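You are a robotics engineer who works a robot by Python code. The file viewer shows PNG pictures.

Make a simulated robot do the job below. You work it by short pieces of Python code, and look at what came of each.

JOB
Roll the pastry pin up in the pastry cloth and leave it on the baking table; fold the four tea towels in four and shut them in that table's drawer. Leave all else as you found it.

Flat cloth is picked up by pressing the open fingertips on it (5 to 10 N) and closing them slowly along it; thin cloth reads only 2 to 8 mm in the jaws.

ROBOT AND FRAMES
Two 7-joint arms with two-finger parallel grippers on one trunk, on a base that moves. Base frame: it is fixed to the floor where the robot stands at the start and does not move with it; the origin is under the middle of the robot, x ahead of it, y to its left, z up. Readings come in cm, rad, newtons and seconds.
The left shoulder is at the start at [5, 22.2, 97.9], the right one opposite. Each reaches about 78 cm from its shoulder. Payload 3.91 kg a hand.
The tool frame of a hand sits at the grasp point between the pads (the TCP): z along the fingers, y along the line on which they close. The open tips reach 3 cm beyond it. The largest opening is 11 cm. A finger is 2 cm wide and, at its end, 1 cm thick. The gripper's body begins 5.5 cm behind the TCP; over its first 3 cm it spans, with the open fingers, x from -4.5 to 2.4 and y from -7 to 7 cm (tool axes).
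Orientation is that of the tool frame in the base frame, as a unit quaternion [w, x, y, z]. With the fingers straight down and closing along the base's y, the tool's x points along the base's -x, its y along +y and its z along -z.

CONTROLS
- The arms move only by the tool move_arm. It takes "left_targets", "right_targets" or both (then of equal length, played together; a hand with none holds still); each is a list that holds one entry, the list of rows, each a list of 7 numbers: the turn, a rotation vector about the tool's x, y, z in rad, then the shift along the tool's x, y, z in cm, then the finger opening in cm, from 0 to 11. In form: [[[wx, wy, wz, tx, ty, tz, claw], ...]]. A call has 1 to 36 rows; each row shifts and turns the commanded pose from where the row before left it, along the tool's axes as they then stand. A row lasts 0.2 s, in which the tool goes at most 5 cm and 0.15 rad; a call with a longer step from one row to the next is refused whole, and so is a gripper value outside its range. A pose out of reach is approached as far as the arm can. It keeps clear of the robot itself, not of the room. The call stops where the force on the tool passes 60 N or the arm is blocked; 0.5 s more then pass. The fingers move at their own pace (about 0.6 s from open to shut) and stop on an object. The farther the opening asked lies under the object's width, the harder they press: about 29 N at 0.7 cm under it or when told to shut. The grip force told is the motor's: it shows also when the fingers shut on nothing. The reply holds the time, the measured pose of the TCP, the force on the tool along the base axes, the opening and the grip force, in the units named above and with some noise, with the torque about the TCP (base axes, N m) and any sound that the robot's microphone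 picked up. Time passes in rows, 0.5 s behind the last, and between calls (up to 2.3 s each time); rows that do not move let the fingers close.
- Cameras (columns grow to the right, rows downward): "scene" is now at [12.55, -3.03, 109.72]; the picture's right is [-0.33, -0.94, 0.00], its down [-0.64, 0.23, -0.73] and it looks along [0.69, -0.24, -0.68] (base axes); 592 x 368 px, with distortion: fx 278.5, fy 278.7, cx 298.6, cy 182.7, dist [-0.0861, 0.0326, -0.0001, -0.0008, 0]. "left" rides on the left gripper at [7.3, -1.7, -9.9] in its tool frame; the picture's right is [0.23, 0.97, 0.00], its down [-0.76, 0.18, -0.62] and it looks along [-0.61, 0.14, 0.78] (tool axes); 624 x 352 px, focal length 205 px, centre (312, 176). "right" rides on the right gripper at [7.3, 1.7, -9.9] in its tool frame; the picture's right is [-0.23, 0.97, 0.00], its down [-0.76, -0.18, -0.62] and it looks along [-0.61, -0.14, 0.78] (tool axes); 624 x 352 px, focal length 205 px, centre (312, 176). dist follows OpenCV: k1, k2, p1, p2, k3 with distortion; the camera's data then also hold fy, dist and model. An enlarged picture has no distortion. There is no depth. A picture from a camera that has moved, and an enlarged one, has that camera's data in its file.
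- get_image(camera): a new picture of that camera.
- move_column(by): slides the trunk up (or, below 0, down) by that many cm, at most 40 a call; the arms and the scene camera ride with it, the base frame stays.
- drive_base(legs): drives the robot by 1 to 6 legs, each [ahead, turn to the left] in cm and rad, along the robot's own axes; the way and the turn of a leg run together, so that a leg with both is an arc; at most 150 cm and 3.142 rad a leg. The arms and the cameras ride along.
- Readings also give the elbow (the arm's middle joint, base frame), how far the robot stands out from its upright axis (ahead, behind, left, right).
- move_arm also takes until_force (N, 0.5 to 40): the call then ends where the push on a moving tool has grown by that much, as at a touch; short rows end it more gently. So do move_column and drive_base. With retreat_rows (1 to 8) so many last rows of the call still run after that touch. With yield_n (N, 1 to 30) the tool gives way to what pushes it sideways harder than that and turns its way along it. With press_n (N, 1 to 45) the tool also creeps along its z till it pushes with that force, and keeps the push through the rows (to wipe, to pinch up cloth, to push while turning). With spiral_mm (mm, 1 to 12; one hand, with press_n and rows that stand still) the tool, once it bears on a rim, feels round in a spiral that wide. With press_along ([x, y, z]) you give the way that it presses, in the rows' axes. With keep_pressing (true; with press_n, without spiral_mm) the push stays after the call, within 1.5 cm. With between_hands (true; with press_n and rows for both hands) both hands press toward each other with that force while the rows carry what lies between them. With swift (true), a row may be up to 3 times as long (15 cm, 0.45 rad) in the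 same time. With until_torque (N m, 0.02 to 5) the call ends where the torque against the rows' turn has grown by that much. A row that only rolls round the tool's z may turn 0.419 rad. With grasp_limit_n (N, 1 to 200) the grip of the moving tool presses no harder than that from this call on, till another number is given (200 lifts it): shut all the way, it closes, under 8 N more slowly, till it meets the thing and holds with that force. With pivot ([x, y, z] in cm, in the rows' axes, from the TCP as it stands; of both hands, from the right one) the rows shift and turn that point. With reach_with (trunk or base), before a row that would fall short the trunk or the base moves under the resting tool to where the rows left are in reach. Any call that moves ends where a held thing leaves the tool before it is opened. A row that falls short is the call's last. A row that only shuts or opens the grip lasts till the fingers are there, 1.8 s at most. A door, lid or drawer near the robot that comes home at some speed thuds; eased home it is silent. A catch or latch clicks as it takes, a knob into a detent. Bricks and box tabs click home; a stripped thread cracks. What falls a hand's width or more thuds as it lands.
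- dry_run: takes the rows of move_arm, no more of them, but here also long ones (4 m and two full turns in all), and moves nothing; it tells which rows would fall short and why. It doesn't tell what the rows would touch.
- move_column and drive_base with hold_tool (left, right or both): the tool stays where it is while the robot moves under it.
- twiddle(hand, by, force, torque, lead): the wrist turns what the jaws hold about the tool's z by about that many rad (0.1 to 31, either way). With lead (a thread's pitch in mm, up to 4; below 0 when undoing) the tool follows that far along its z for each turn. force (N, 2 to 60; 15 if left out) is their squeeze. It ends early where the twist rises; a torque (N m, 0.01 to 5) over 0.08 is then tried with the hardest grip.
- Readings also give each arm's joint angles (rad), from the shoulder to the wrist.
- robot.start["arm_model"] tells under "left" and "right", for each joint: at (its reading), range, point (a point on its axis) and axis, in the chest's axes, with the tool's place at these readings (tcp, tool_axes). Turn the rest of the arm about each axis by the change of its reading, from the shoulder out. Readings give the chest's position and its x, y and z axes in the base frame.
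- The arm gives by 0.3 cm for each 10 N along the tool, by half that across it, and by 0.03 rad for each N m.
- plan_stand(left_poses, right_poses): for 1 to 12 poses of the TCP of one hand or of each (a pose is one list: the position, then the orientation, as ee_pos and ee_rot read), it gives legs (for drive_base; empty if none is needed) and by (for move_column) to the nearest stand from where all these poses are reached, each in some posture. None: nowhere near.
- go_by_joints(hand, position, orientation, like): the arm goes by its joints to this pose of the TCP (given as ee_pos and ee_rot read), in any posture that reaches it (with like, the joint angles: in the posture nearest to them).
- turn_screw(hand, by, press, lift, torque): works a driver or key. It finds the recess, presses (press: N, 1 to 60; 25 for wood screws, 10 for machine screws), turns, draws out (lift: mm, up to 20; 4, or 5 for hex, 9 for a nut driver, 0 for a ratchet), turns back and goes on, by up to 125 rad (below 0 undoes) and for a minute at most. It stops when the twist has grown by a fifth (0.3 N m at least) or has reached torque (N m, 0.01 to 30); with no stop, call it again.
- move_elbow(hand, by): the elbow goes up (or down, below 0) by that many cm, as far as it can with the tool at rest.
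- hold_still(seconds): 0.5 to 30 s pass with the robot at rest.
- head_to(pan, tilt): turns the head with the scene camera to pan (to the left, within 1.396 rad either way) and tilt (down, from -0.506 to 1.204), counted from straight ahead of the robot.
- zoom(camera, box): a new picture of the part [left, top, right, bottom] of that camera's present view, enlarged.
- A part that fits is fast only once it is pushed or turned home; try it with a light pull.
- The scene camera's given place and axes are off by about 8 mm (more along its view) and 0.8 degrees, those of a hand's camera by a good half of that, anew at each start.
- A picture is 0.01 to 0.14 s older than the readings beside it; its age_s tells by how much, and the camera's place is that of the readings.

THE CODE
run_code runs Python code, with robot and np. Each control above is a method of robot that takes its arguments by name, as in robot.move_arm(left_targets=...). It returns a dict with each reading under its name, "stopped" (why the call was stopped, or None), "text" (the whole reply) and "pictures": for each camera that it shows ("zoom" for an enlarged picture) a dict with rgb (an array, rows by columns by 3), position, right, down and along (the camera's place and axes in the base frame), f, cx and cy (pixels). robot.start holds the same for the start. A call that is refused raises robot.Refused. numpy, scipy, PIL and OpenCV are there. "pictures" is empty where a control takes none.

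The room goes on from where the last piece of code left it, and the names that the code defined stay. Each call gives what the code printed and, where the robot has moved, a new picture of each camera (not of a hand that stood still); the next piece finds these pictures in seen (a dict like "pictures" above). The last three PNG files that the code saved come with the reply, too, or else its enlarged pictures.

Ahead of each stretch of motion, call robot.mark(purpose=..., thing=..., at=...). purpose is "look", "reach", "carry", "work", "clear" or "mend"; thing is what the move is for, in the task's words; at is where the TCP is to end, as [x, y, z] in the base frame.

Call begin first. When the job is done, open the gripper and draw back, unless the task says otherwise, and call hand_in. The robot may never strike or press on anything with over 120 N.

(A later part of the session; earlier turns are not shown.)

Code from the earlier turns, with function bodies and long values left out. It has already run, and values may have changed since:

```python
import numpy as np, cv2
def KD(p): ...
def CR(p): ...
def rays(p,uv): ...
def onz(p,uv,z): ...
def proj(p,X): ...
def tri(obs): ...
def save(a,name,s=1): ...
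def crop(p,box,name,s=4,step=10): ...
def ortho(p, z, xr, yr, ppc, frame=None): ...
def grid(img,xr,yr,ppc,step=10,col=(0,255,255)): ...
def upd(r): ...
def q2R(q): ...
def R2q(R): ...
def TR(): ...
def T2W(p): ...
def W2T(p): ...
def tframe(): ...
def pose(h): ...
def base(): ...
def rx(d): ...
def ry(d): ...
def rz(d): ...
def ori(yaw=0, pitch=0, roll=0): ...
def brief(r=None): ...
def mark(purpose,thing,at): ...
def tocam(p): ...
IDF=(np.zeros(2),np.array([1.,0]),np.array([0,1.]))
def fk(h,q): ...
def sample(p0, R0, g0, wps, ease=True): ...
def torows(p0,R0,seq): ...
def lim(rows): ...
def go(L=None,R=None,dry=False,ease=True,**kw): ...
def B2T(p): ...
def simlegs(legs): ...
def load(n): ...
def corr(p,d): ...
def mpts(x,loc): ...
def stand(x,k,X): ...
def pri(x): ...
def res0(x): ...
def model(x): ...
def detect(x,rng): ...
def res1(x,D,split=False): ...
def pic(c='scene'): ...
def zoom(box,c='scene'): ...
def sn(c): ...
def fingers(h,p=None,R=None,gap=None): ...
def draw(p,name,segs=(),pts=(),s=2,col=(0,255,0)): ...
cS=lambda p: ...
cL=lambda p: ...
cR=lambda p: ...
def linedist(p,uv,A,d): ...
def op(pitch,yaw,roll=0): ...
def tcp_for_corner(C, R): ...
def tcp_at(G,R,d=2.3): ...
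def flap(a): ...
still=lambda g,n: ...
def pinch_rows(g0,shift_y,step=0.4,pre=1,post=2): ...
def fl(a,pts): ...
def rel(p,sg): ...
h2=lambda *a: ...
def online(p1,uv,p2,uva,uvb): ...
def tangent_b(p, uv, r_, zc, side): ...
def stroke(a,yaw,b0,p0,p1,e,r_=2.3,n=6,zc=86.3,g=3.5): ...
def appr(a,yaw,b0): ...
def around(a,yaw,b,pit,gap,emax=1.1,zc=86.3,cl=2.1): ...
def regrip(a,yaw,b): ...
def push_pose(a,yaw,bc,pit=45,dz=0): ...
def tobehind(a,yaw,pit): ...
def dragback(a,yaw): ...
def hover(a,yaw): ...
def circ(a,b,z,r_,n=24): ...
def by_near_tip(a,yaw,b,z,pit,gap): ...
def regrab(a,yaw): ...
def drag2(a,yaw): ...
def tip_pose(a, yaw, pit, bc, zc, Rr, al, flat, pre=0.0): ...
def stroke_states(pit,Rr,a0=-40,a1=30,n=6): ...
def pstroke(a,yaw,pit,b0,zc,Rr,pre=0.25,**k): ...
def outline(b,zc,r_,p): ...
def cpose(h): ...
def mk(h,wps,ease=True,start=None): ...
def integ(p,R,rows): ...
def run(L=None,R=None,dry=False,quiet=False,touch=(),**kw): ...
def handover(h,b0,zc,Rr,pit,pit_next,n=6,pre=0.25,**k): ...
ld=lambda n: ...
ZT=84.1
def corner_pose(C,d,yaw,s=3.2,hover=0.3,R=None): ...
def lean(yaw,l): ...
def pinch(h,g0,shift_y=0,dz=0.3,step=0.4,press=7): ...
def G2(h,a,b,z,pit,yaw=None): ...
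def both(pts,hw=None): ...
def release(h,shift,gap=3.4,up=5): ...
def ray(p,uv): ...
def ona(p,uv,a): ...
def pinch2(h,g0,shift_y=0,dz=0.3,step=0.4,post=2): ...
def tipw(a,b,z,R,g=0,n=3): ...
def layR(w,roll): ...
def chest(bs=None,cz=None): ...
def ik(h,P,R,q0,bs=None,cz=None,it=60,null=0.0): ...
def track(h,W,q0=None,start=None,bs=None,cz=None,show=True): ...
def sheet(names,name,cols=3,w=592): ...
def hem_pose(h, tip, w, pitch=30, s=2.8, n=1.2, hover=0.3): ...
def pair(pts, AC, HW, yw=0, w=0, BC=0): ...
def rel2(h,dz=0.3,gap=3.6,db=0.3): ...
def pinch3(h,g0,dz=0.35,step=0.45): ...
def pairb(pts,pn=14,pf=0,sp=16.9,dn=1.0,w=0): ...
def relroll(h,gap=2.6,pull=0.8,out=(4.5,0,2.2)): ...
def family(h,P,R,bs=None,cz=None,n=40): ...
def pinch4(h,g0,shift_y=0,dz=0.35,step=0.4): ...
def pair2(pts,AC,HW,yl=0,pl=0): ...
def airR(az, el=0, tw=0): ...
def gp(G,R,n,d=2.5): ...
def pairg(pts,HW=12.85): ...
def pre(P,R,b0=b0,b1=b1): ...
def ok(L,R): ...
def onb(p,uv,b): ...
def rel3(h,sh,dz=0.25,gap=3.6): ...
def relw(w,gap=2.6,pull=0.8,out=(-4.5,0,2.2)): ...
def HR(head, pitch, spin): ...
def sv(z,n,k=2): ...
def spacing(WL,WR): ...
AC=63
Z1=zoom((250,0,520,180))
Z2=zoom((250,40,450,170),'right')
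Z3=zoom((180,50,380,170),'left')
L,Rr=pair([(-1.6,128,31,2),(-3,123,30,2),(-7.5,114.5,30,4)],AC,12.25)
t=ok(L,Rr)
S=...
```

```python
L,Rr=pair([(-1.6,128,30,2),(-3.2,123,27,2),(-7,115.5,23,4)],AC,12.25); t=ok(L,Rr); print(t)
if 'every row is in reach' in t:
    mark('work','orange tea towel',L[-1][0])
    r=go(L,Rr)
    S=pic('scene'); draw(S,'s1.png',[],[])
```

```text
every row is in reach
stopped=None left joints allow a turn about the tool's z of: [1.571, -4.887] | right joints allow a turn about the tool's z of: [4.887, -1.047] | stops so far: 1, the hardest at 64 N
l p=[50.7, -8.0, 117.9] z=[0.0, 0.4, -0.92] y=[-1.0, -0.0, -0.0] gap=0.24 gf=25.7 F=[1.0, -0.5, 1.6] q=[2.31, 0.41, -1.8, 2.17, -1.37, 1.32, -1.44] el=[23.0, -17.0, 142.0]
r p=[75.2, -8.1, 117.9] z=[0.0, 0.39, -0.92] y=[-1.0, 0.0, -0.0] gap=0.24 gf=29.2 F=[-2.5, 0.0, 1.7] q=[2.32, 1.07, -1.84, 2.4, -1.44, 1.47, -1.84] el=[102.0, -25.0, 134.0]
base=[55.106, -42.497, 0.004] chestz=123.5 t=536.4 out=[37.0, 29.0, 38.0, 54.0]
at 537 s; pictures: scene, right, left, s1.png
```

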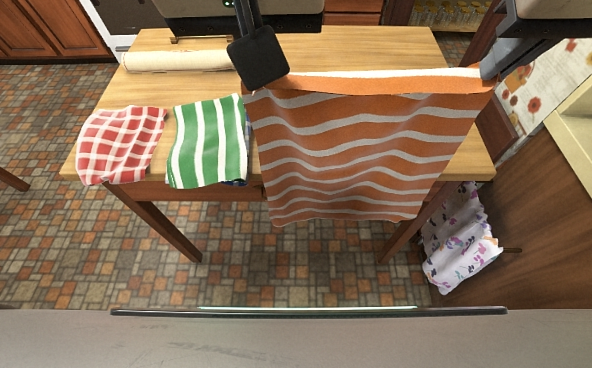

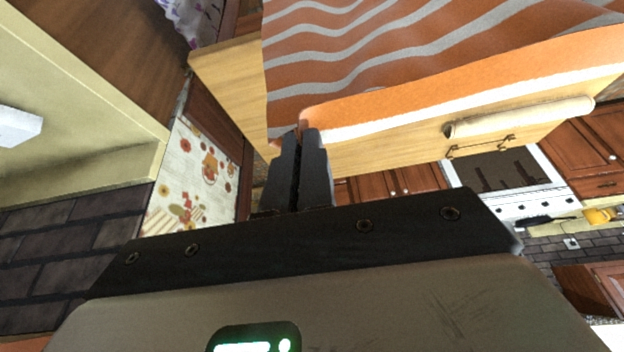

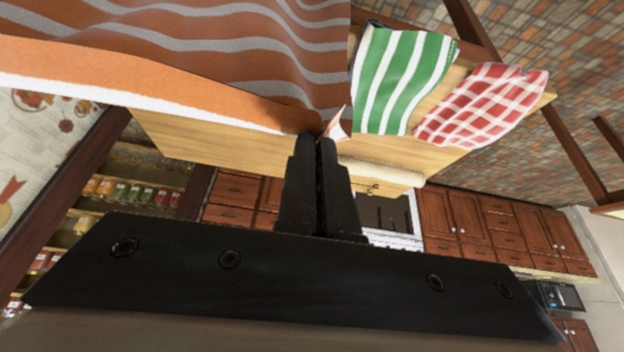

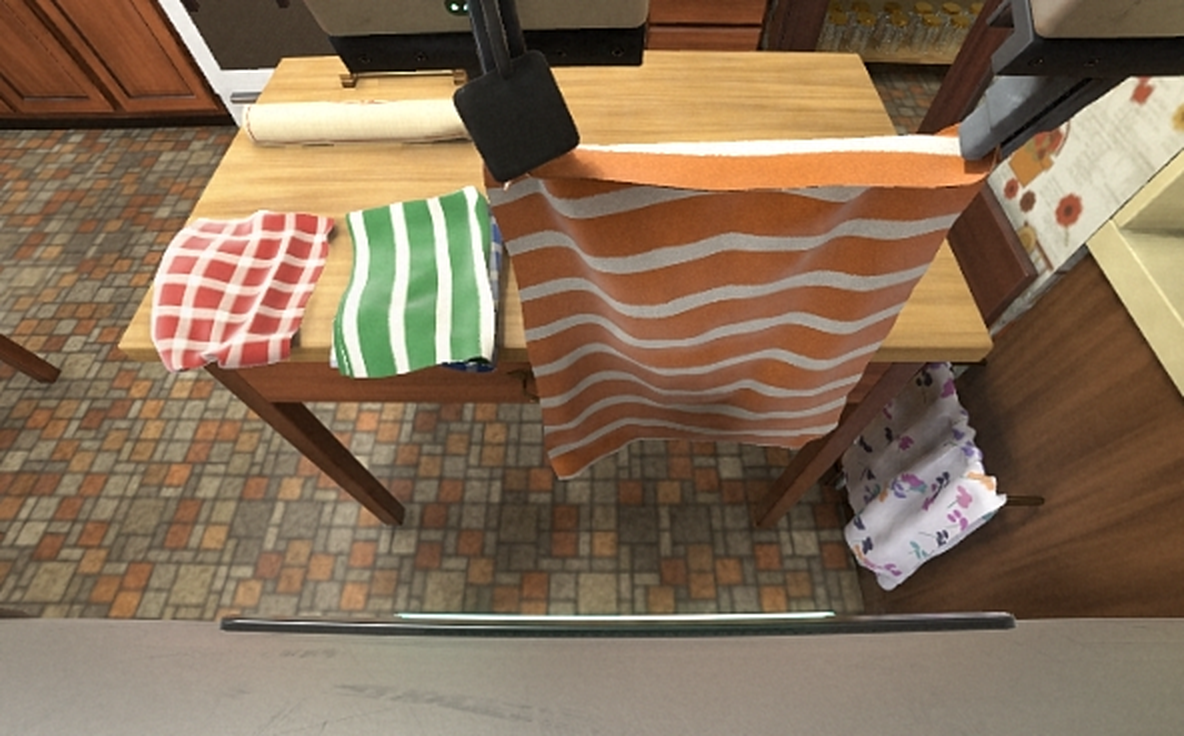

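```python
L,Rr=pair([(0.5,117.5,28,3),(6.5,121.5,30,3),(10,121.8,30,2)],AC,12.25); t=ok(L,Rr); print(t)
if 'every row is in reach' in t:
    mark('work','orange tea towel',L[-1][0])
    r=go(L,Rr)
    S=pic('scene'); Z1=zoom((250,100,450,210)); sv(Z1,'z1')
    save(grid(ortho(S,84.2,(38,88),(-8,20),18,IDF),(38,88),(-8,20),18,2),'o1.png')
```

```text
every row is in reach
stopped=None left joints allow a turn about the tool's z of: [1.047, -5.236] | right joints allow a turn about the tool's z of: [5.236, -0.698] | stops so far: 1, the hardest at 64 N
l p=[50.8, 8.7, 124.0] z=[0.0, 0.49, -0.87] y=[-1.0, 0.01, 0.0] gap=0.24 gf=26.2 F=[1.1, -1.9, 1.9] q=[2.2, 0.32, -1.84, 1.56, -1.45, 1.34, -1.94] el=[25.0, -14.0, 140.0]
r p=[75.3, 8.6, 124.1] z=[0.0, 0.5, -0.87] y=[-1.0, -0.0, -0.0] gap=0.24 gf=28.4 F=[-3.1, -3.4, -0.4] q=[2.22, 0.79, -1.85, 1.75, -1.52, 1.37, -2.2] el=[97.0, -19.0, 136.0]
base=[55.106, -42.497, 0.004] chestz=123.5 t=541.4 out=[54.0, 29.0, 36.0, 49.0]
at 542 s; pictures: scene, right, left, z1.png, o1.png
```

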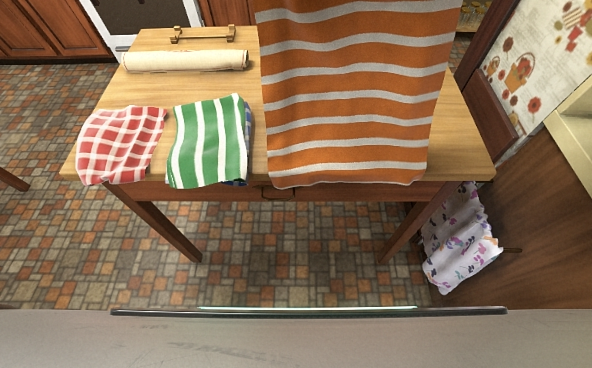

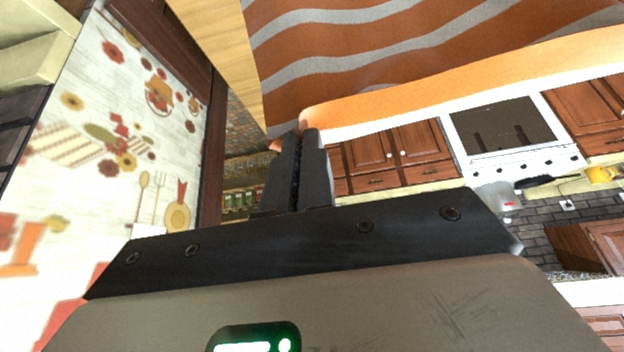

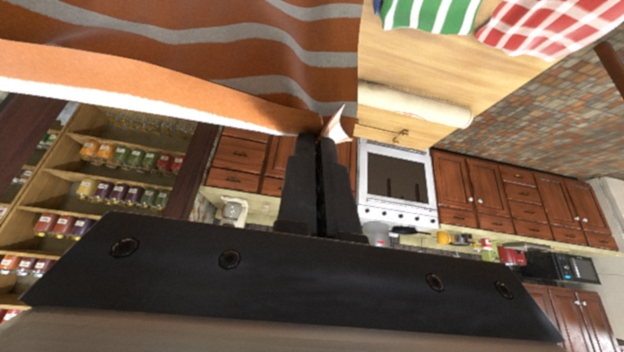

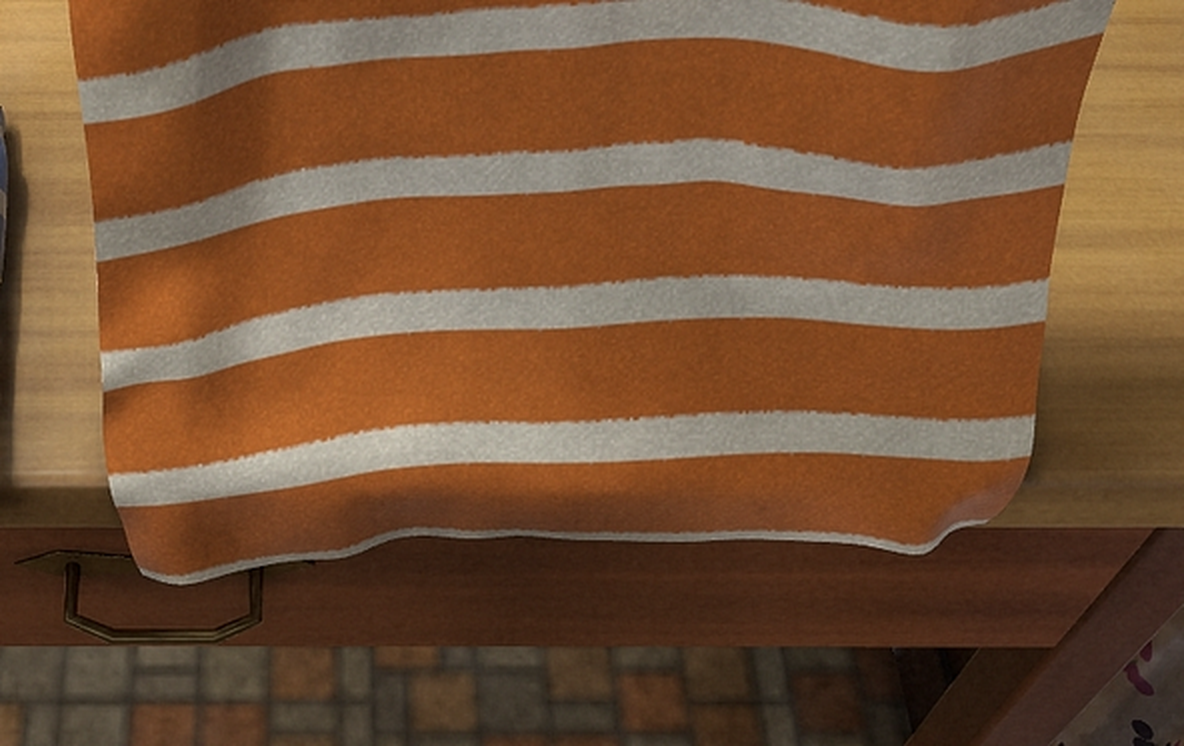

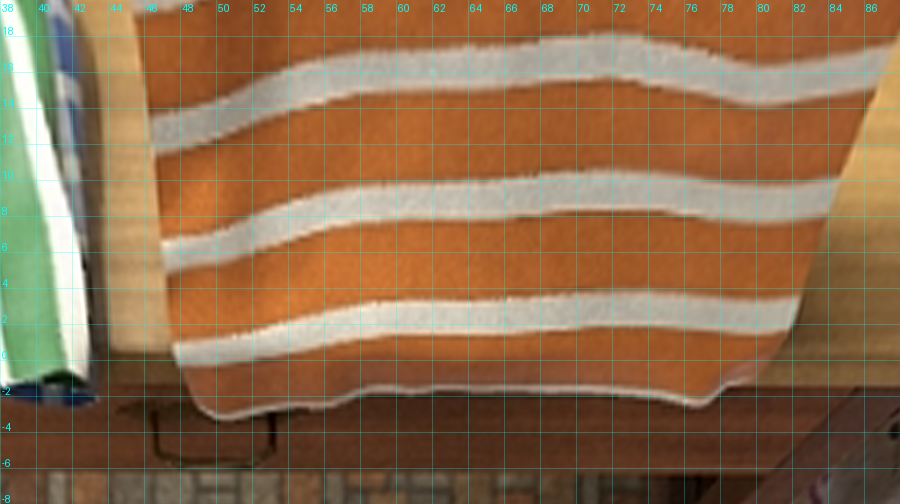

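```python
L,Rr=pair([(16,121.8,30,4),(19.5,118.5,31,2),(24,113.5,33,2),(27.5,109,35,3)],AC,12.3); t=ok(L,Rr); print(t)
if 'every row is in reach' in t:
    mark('work','orange tea towel',L[-1][0])
    r=go(L,Rr)
    S=pic('scene'); Z1=zoom((250,60,450,200)); sv(Z1,'z1')
    save(grid(ortho(Z1,84.2,(42,86),(-4,24),22,IDF),(42,86),(-4,24),22,2),'o1.png')
```

```text
every row is in reach
stopped=None left joints allow a turn about the tool's z of: [0.698, -5.236] | right joints allow a turn about the tool's z of: [5.411, -0.524] | stops so far: 1, the hardest at 64 N
l p=[50.7, 26.0, 111.2] z=[-0.0, 0.58, -0.82] y=[-1.0, -0.0, 0.0] gap=0.24 gf=26.3 F=[2.1, -1.6, 1.7] q=[1.78, 0.02, -1.95, 0.77, -1.6, 1.02, -2.31] el=[34.0, -8.0, 129.0]
r p=[75.3, 26.0, 111.3] z=[-0.0, 0.57, -0.82] y=[-1.0, 0.0, 0.0] gap=0.26 gf=28.3 F=[-1.7, -1.6, 1.1] q=[1.8, 0.46, -1.91, 1.05, -1.64, 0.96, -2.46] el=[88.0, -11.0, 129.0]
base=[55.106, -42.497, 0.004] chestz=123.5 t=545.2 out=[71.0, 29.0, 29.0, 41.0]
at 546 s; pictures: scene, right, left, z1.png, o1.png
```

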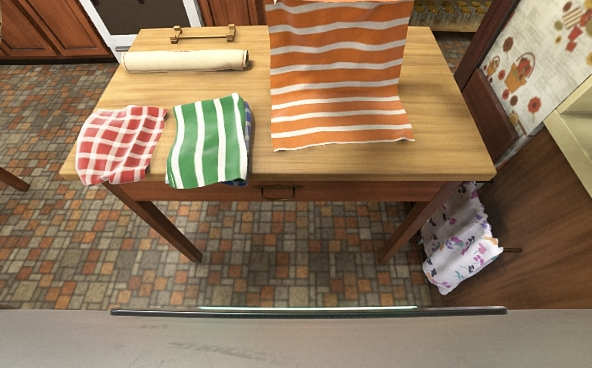

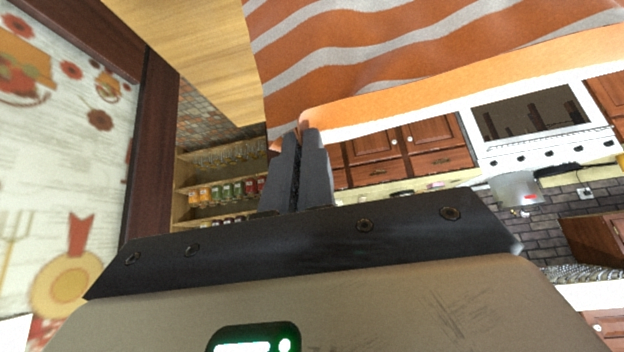

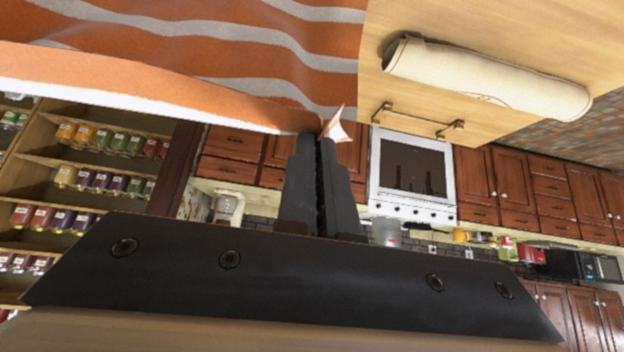

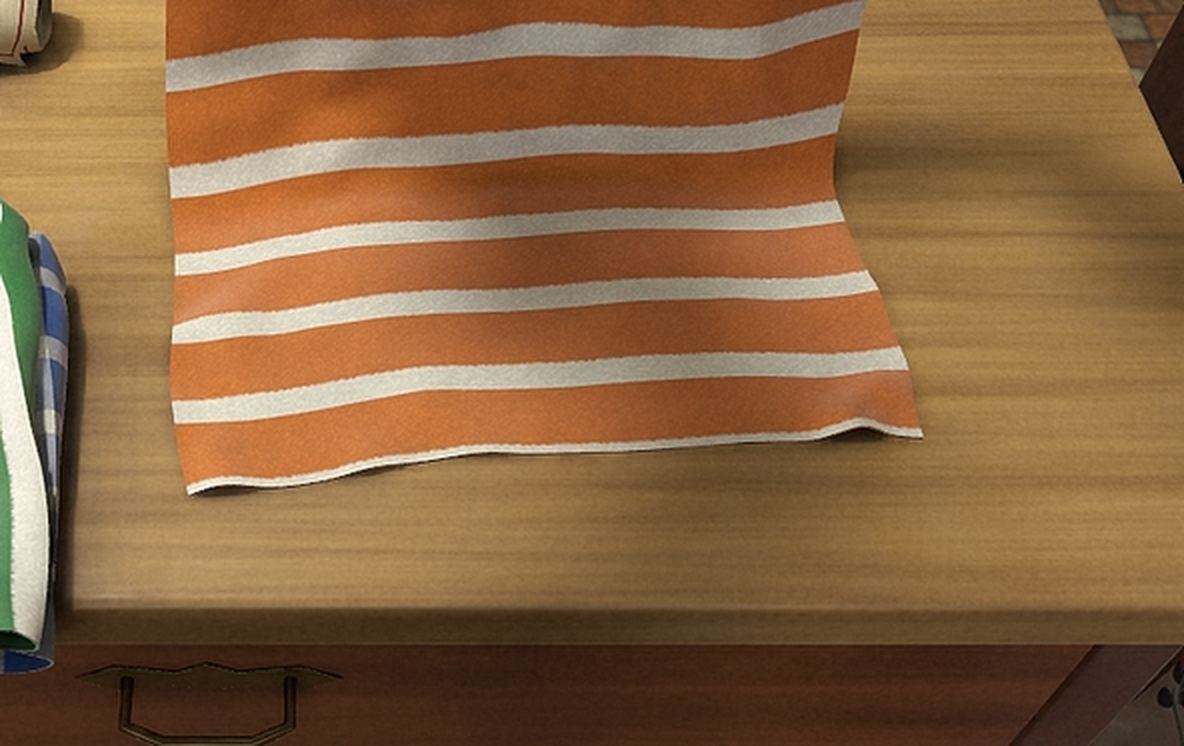

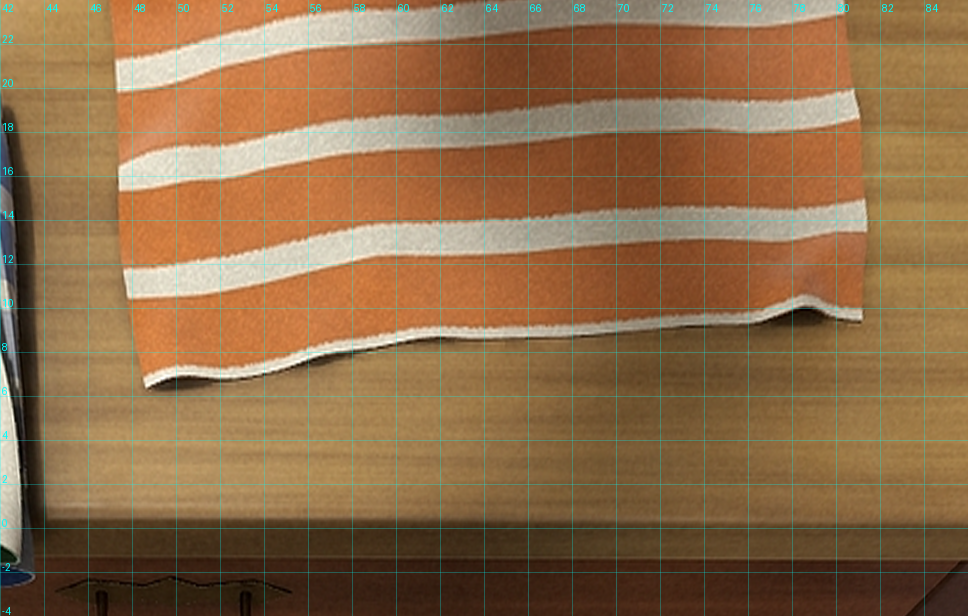

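```python
L,Rr=pair([(19,104.5,33,2,12.3,64.6),(12,97,30,3),(5,89.7,27,3),(2,86.3,28,2),(1.2,85.2,30,2)],64.85,12.35,w=5,BC=8.0)
t=ok(L,Rr); print(t,lim(mk('left',L)))
if 'every row is in reach' in t:
    mark('work','orange tea towel',L[-1][0])
    r=go(L,Rr)
    S=pic('scene'); Z1=zoom((240,60,450,200)); sv(Z1,'z1')
    Z2=zoom((215,75,395,185),'right'); Z3=zoom((230,75,410,185),'left'); sv(Z2,'z2',1.5); sv(Z3,'z3',1.5)
```

```text
every row is in reach (12, 3.59, 0.048)
stopped=None left joints allow a turn about the tool's z of: [1.92, -4.887] | right joints allow a turn about the tool's z of: [5.934, -1.571] | stops so far: 1, the hardest at 64 N
l p=[52.6, 6.8, 87.6] z=[-0.04, 0.5, -0.86] y=[-1.0, -0.09, -0.0] gap=0.24 gf=26.5 F=[3.9, 0.7, 1.5] q=[1.52, 0.11, -2.21, 1.52, -2.23, 1.0, -1.25] el=[31.0, -8.0, 121.0]
r p=[77.3, 9.0, 87.5] z=[-0.04, 0.5, -0.86] y=[-1.0, -0.09, 0.0] gap=0.26 gf=29.3 F=[-3.0, -0.2, 1.4] q=[1.47, 0.77, -2.12, 1.68, -2.37, 0.72, -1.81] el=[97.0, -15.0, 120.0]
base=[55.106, -42.497, 0.004] chestz=123.9 t=548.6 out=[54.0, 29.0, 31.0, 49.0]
at 549 s; pictures: scene, right, left, z1.png, z2.png, z3.png
```

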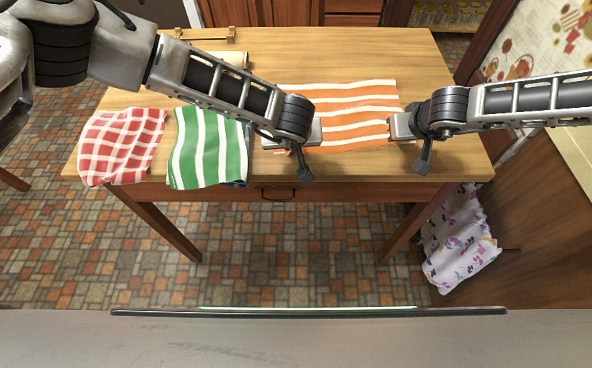

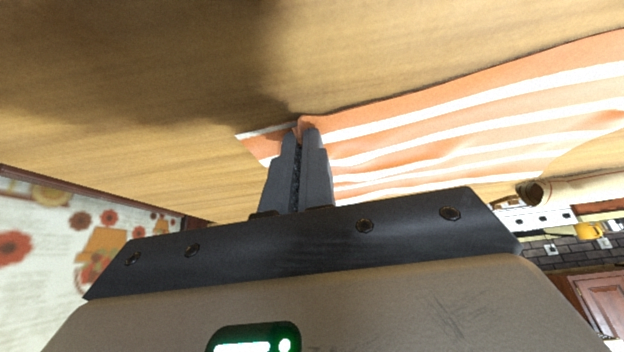

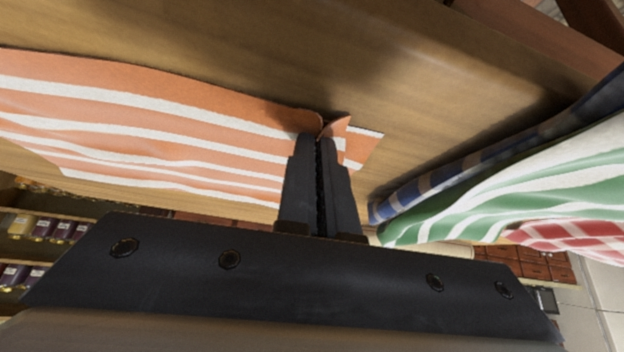

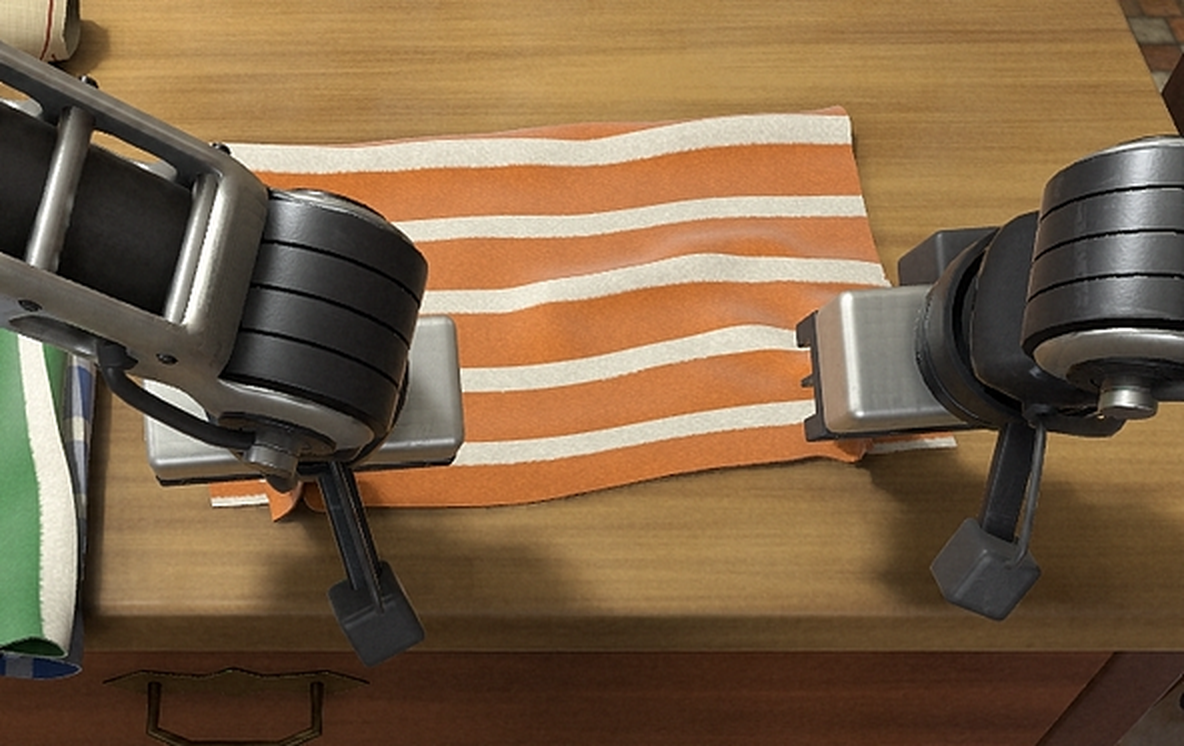

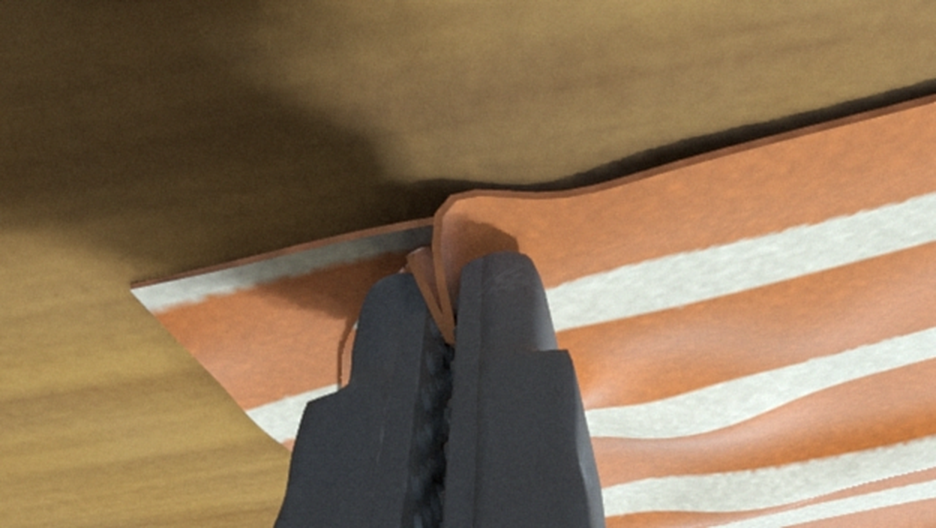

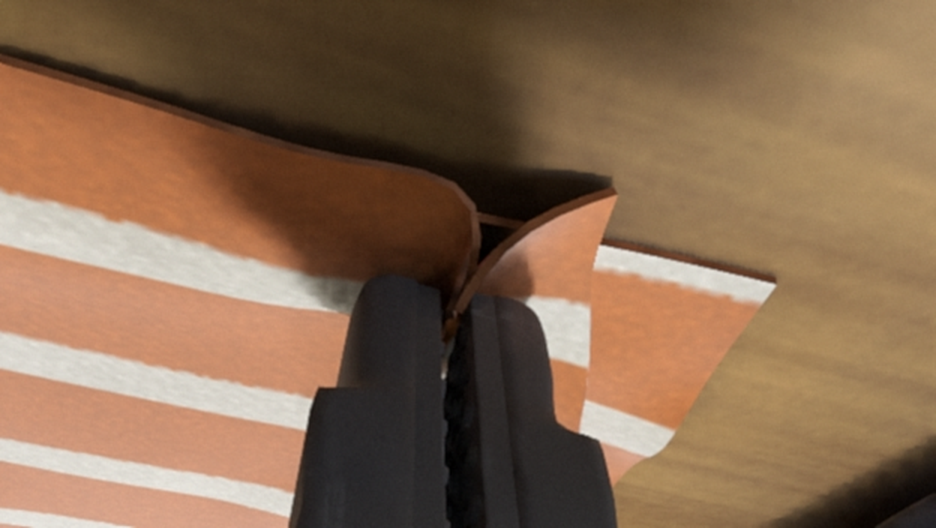

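```python
WL=rel3('left',[0.1,0.9,0],gap=4.0); WR=rel3('right',[-0.1,0.7,0],gap=4.0)
Rf=HR(4,30,0); Rn=HR(4,28,0)
WR+=[(np.array([75,16,96.]),HR(4,30,0),5,4),(np.array([66,25,95.]),Rf,6.4,4)]
WL+=[(np.array([50,4,96.]),HR(4,29,0),5,4),(np.array([49,3,99.]),Rn,7,4)]
t=ok(WL,WR); print(t,lim(mk('left',WL)),lim(mk('right',WR)))
q,_=track('right',WR,show=False)
for pt in (22,26,30,34): print(pt); track('right',[tipw(63,29.8,84.6,HR(4,pt,0),6.4,3)],q,(WR[-1][0],Rf))
if 'every row is in reach' in t:
    mark('clear','orange tea towel',WR[-1][0])
    r=go(WL,WR)
    S=pic('scene'); Z1=zoom((240,40,450,190)); sv(Z1,'z1'); A=pic('left'); B=pic('right')
    save(grid(ortho(Z1,84.5,(42,86),(2,38),22,IDF),(42,86),(2,38),22,2),'o1.png')
```

```text
every row is in reach (16, 1.88, 0.009) (16, 3.85, 0.006)
22
3 [ 1.22 -0.17 -1.82  0.06 -1.45  0.89 -2.91] 6.5 0.07 [ 70. -10. 113.]
26
3 [ 1.21 -0.17 -1.86  0.06 -1.46  0.81 -2.89] 5.4 0.06 [ 70. -10. 113.]
30
3 [ 1.2  -0.17 -1.9   0.06 -1.46  0.72 -2.86] 4.1 0.05 [ 70. -10. 113.]
34
3 [ 1.25 -0.05 -2.04  0.36 -1.58  0.61 -2.56] 3.5 0.04 [ 74.  -9. 114.]
stopped=None left joints allow a turn about the tool's z of: [1.92, -5.061] | right joints allow a turn about the tool's z of: [5.411, -0.524] | stops so far: 1, the hardest at 64 N
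l p=[48.9, 3.0, 99.0] z=[-0.04, 0.47, -0.88] y=[-1.0, -0.07, 0.0] gap=6.97 gf=0.0 F=[-0.6, -1.2, 0.3] q=[1.81, 0.33, -2.12, 1.92, -2.04, 1.12, -1.32] el=[25.0, -10.0, 130.0]
r p=[66.2, 25.1, 94.8] z=[-0.03, 0.5, -0.87] y=[-1.0, -0.06, -0.01] gap=6.38 gf=0.0 F=[0.9, -2.6, 0.7] q=[1.47, 0.18, -1.92, 0.78, -1.73, 0.81, -2.42] el=[80.0, -8.0, 120.0]
base=[55.106, -42.497, 0.004] chestz=123.9 t=552.4 out=[70.0, 29.0, 37.0, 33.0]
at 552 s; pictures: scene, right, left, z1.png, o1.png
```

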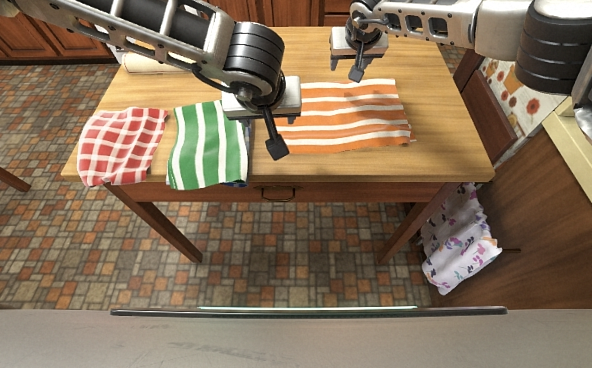

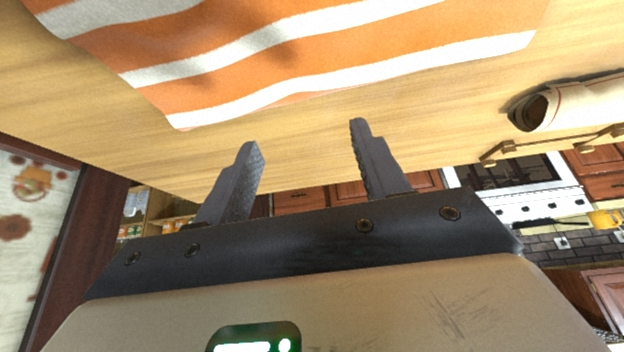

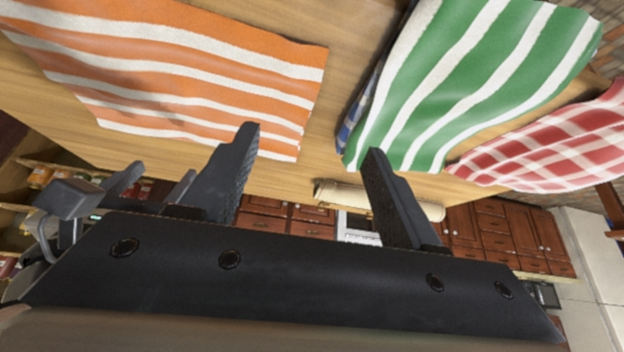

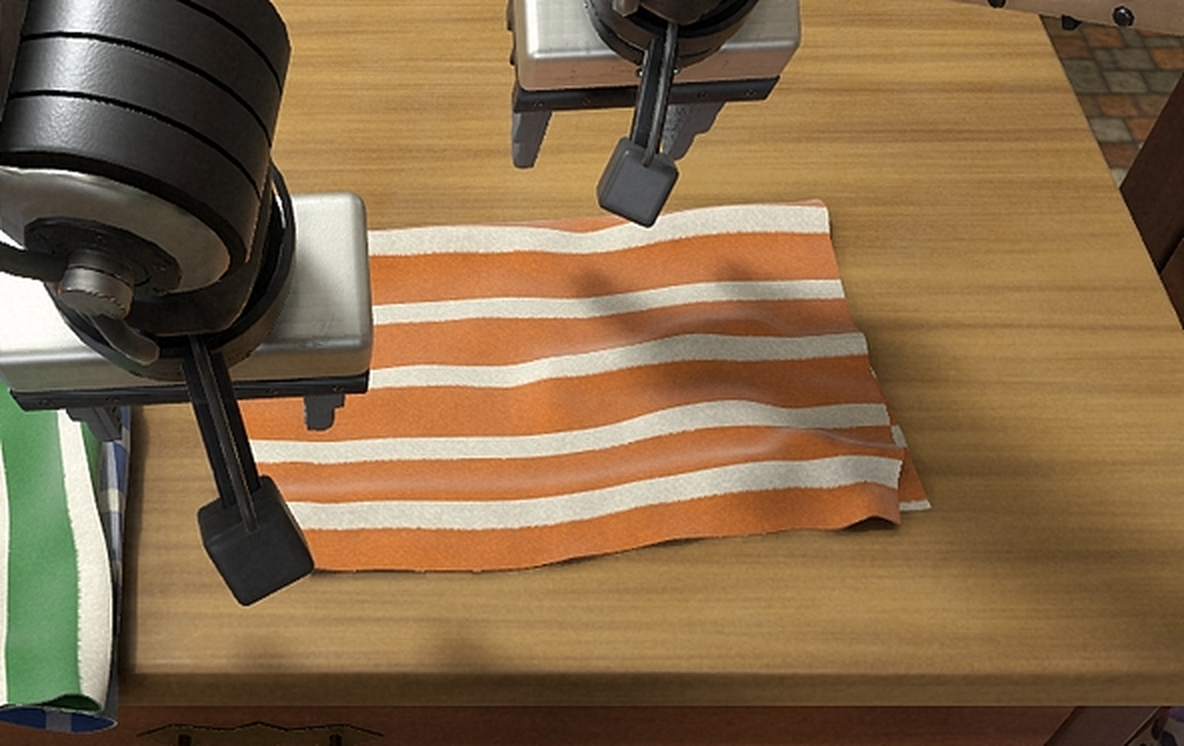

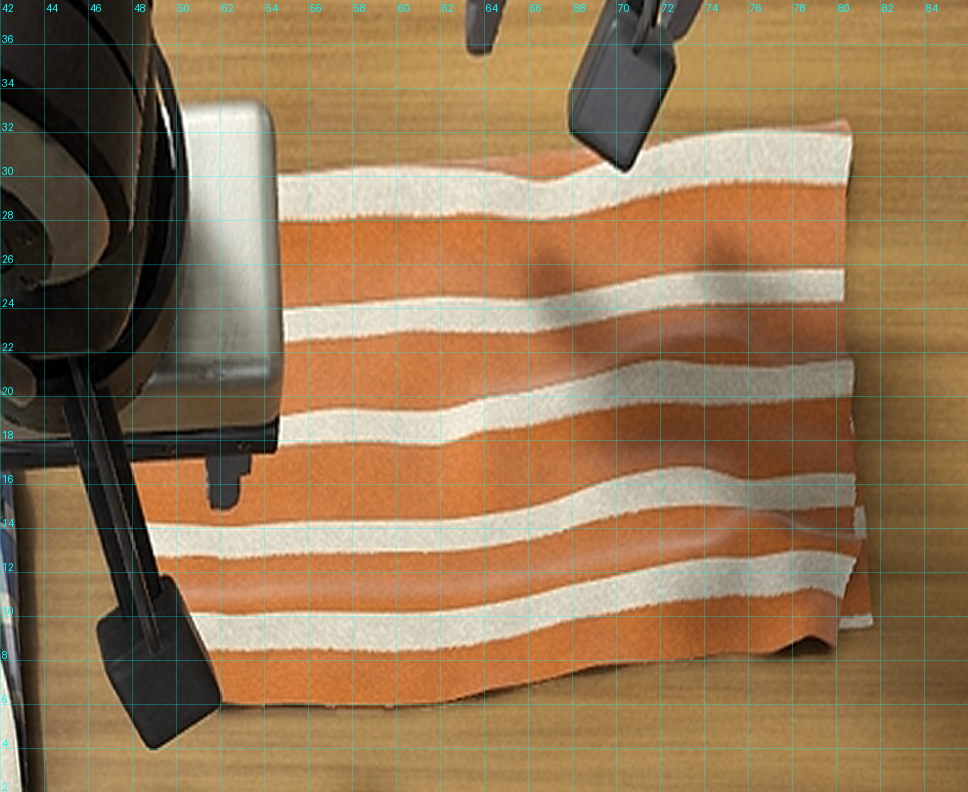

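```python
print('far-left',tri([(A,(297,162)),(B,(527,48))]))
print('far-right',tri([(A,(97,126)),(B,(180,130))]))
print('near-left',onz(A,(329,46),84.3), 'mid hem',onz(A,(210,17),84.3))
save(grid(ortho(B,85.3,(42,86),(20,36),22,IDF),(42,86),(20,36),22,2),'o1.png')
save(grid(ortho(A,84.3,(42,86),(2,34),22,IDF),(42,86),(2,34),22,2),'o2.png')
for pt in (30,34,38): 
    W=[tipw(63.6,26.3,84.5,HR(3,pt,0),6.4,4)]; print(pt,ok(None,W)[:90]); track('right',W)
```

```text
far-left (array([46.30382696, 28.96449221, 85.04056202]), [0.07, 0.07])
far-right (array([80.25541872, 30.75680294, 85.37581729]), [0.42, 0.42])
near-left [48.11698694  5.52617062 84.3       ] mid hem [58.91926311  6.55276377 84.3       ]
30 every row is in reach
4 [ 1.28 -0.   -1.93  0.48 -1.73  0.7  -2.48] 0.0 0.0 [ 75.  -9. 115.]
34 every row is in reach
4 [ 1.31  0.05 -2.    0.63 -1.87  0.64 -2.27] 0.0 0.0 [ 77.  -9. 115.]
38 every row is in reach
4 [ 1.32  0.09 -2.06  0.73 -2.02  0.59 -2.06] 0.0 0.0 [ 78.  -9. 116.]
at 552 s; pictures: scene, o1.png, o2.png
```

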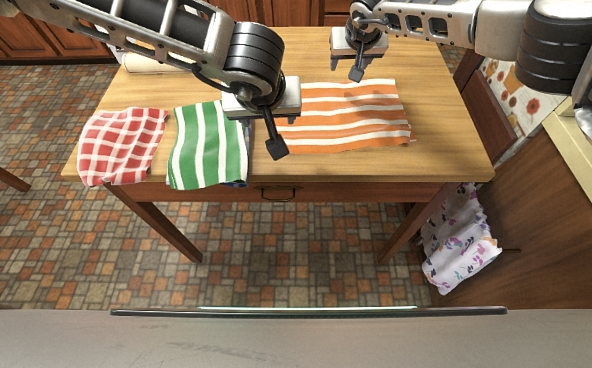

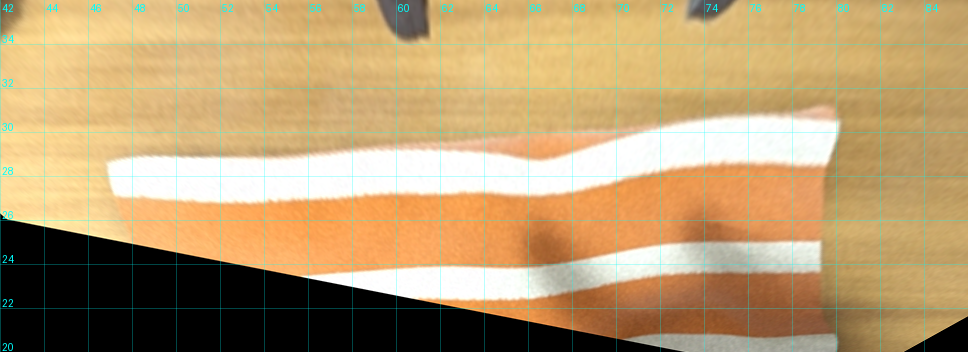

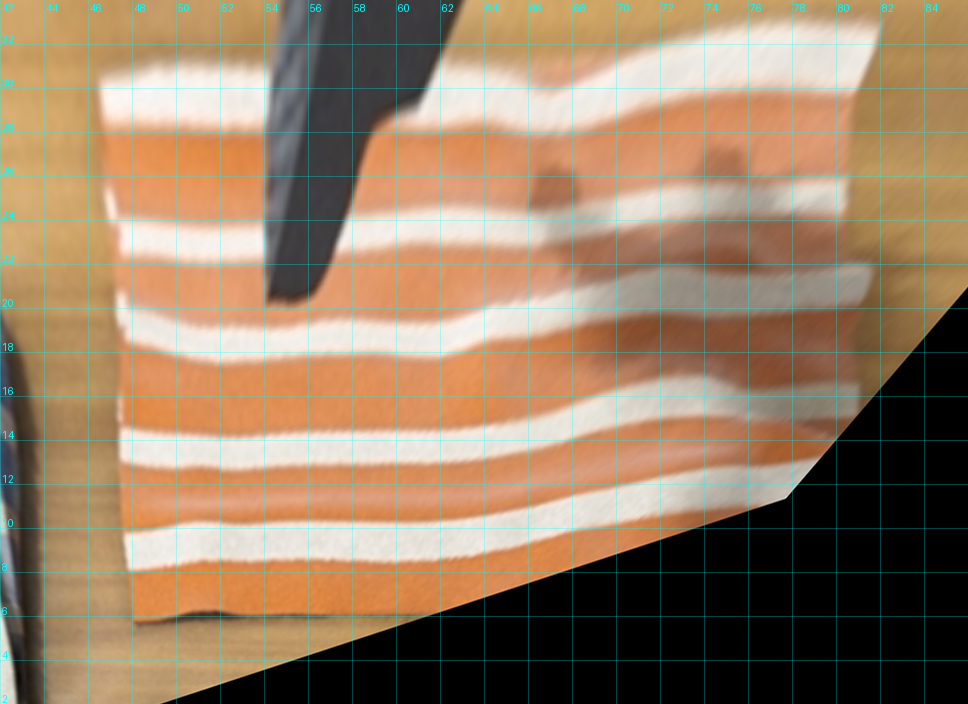

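```python
S=pic('scene'); sv(S,'s0',2)
save(grid(ortho(S,ZT,(35,98),(-6,45),14,IDF),(35,98),(-6,45),14,5),'o1.png')
brief()
```

```text
l p=[48.9, 3.0, 99.0] z=[-0.04, 0.47, -0.88] y=[-1.0, -0.07, 0.0] gap=6.97 gf=0.0 F=[-0.6, -1.2, 0.3] q=[1.81, 0.33, -2.12, 1.92, -2.04, 1.12, -1.32] el=[25.0, -10.0, 130.0]
r p=[66.2, 25.1, 94.8] z=[-0.03, 0.5, -0.87] y=[-1.0, -0.06, -0.01] gap=6.38 gf=0.0 F=[0.9, -2.6, 0.7] q=[1.47, 0.18, -1.92, 0.78, -1.73, 0.81, -2.42] el=[80.0, -8.0, 120.0]
base=[55.106, -42.497, 0.004] chestz=123.9 t=552.4 out=[70.0, 29.0, 37.0, 33.0]
at 552 s; pictures: s0.png, o1.png
```

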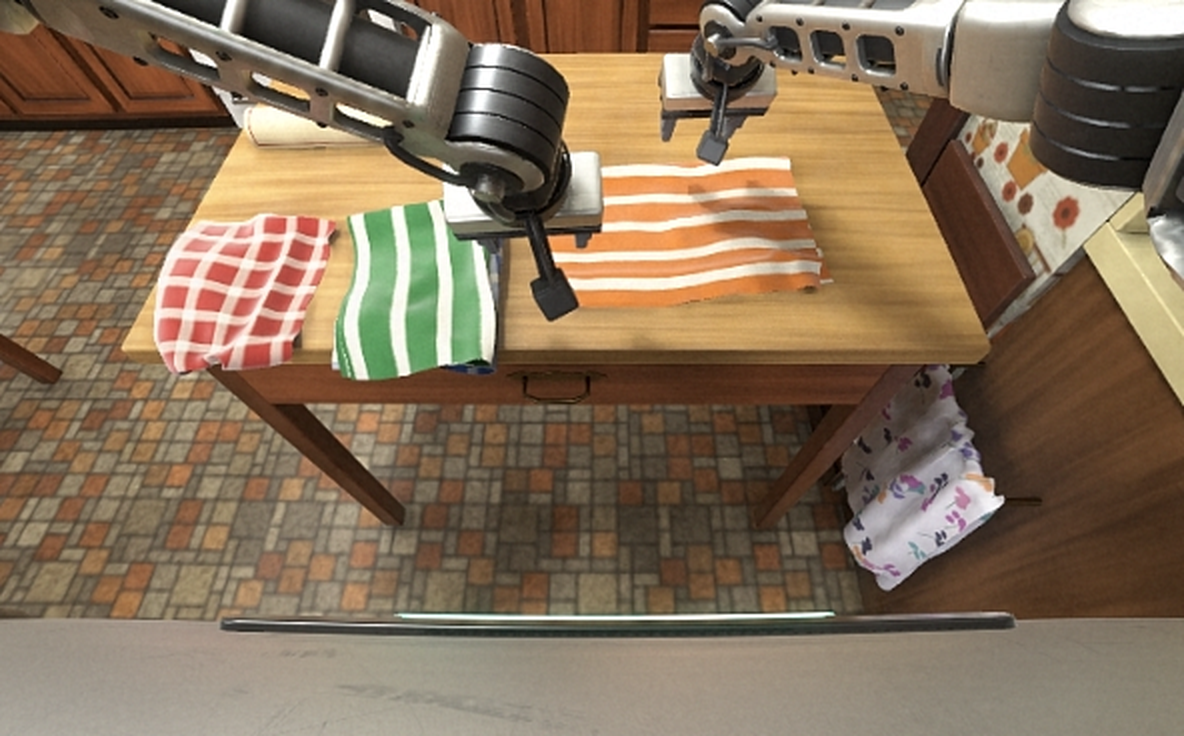

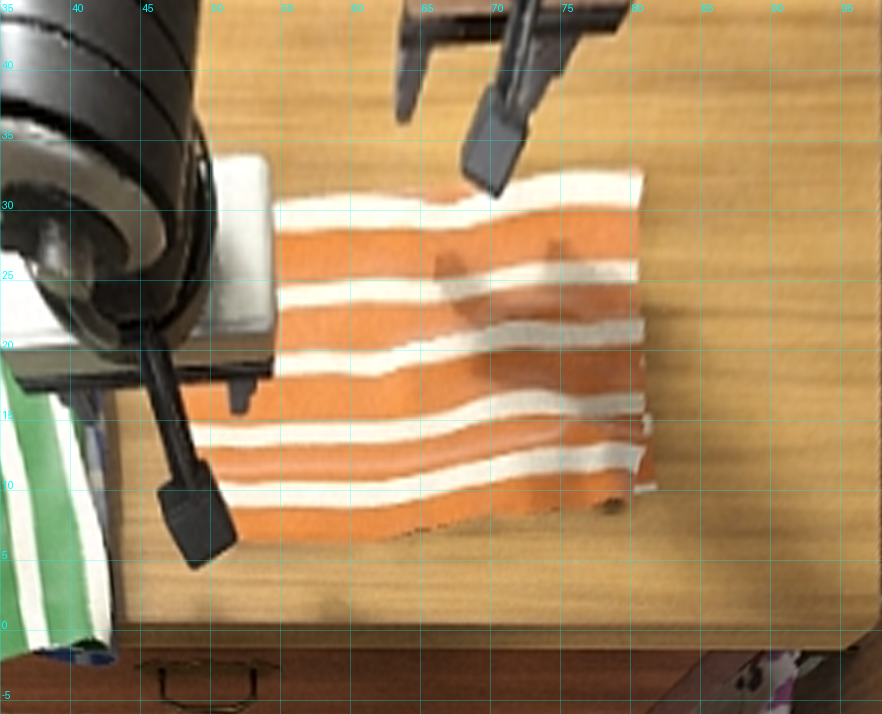

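```python
Rf=HR(3,31,0); Pf=tcp_for_corner((63.5,26.6,84.7),Rf); print(Pf)
WR=[(Pf+[0,-0.3,3],Rf,6.4,4),(Pf,Rf,6.4,3)]
print(lim(mk('right',WR))); print(ok(None,WR))
z=zoom((280,60,430,170)); sv(z,'z0',1.5)
```

```text
[63.53600436 25.91299588 87.78653998]
(7, 1.44, 0.007)
every row is in reach
at 552 s; pictures: scene, z0.png
```

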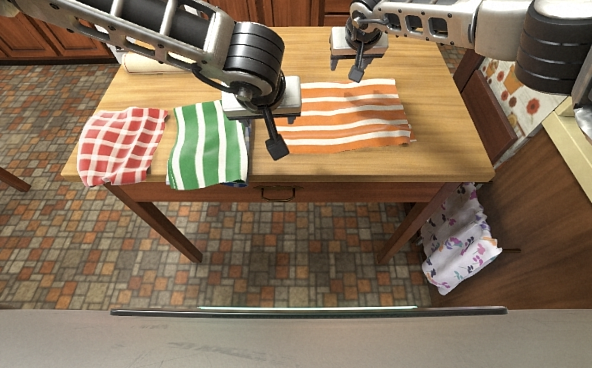

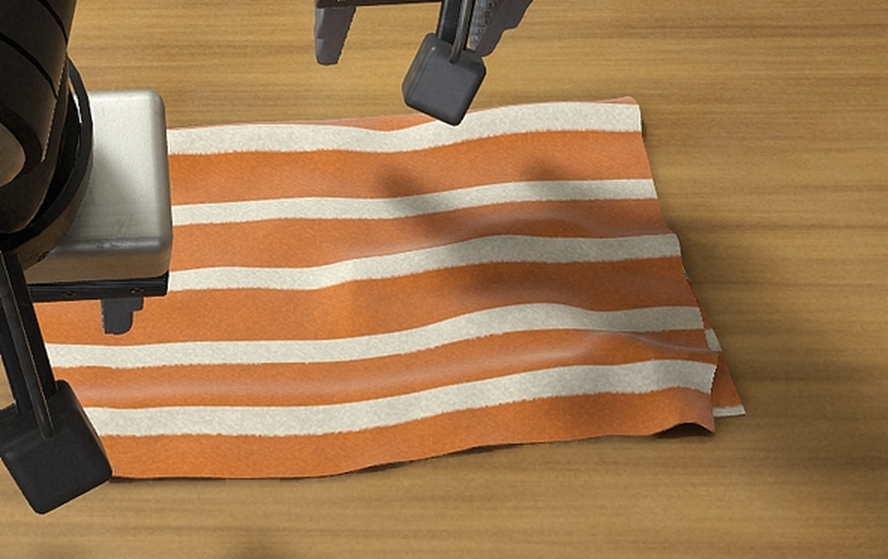

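```python
mark('reach','orange tea towel',Pf)
r=go(None,WR)
rows,dn=pinch3('right',6.4,step=0.4)
mark('work','orange tea towel',Pf)
r=run(None,rows,press_n=9,press_along=dn)
z=zoom((280,60,430,170)); sv(z,'z0',1.5)
```

```text
stopped=None right joints allow a turn about the tool's z of: [5.76, -0.349] | stops so far: 1, the hardest at 64 N
l p=[48.8, 3.1, 99.0] z=[-0.04, 0.47, -0.88] y=[-1.0, -0.07, 0.0] gap=6.97 gf=0.0 F=[-0.6, -0.1, 0.9] q=[1.81, 0.33, -2.12, 1.92, -2.05, 1.12, -1.31] el=[25.0, -10.0, 130.0]
r p=[63.5, 25.8, 87.9] z=[-0.03, 0.51, -0.86] y=[-1.0, -0.06, 0.0] gap=6.38 gf=0.1 F=[-0.0, -3.0, 0.2] q=[1.24, -0.18, -2.03, 0.1, -1.39, 0.69, -2.8] el=[70.0, -10.0, 114.0]
base=[55.106, -42.497, 0.004] chestz=124.1 t=554.2 out=[71.0, 29.0, 37.0, 29.0]
stopped=None right hand out of reach, approached as far as the arm can: row 1 (row 1: the arm is stretched; short by 0.2 cm and 0.0 rad) | right joints allow a turn about the tool's z of: [5.76, -0.175] | stops so far: 1, the hardest at 64 N
l p=[48.9, 3.1, 99.0] z=[-0.04, 0.47, -0.88] y=[-1.0, -0.07, 0.0] gap=6.97 gf=0.0 F=[-0.9, -0.4, 0.8] q=[1.81, 0.33, -2.12, 1.92, -2.05, 1.12, -1.31] el=[25.0, -10.0, 130.0]
r p=[63.7, 25.7, 87.6] z=[-0.03, 0.51, -0.86] y=[-1.0, -0.06, 0.0] gap=6.38 gf=0.1 F=[-0.2, -2.0, 0.0] q=[1.23, -0.19, -2.02, 0.07, -1.38, 0.68, -2.82] el=[70.0, -11.0, 114.0]
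base=[55.106, -42.497, 0.004] chestz=124.1 t=554.8 out=[71.0, 29.0, 37.0, 29.0]
at 555 s; pictures: scene, right, z0.png
```

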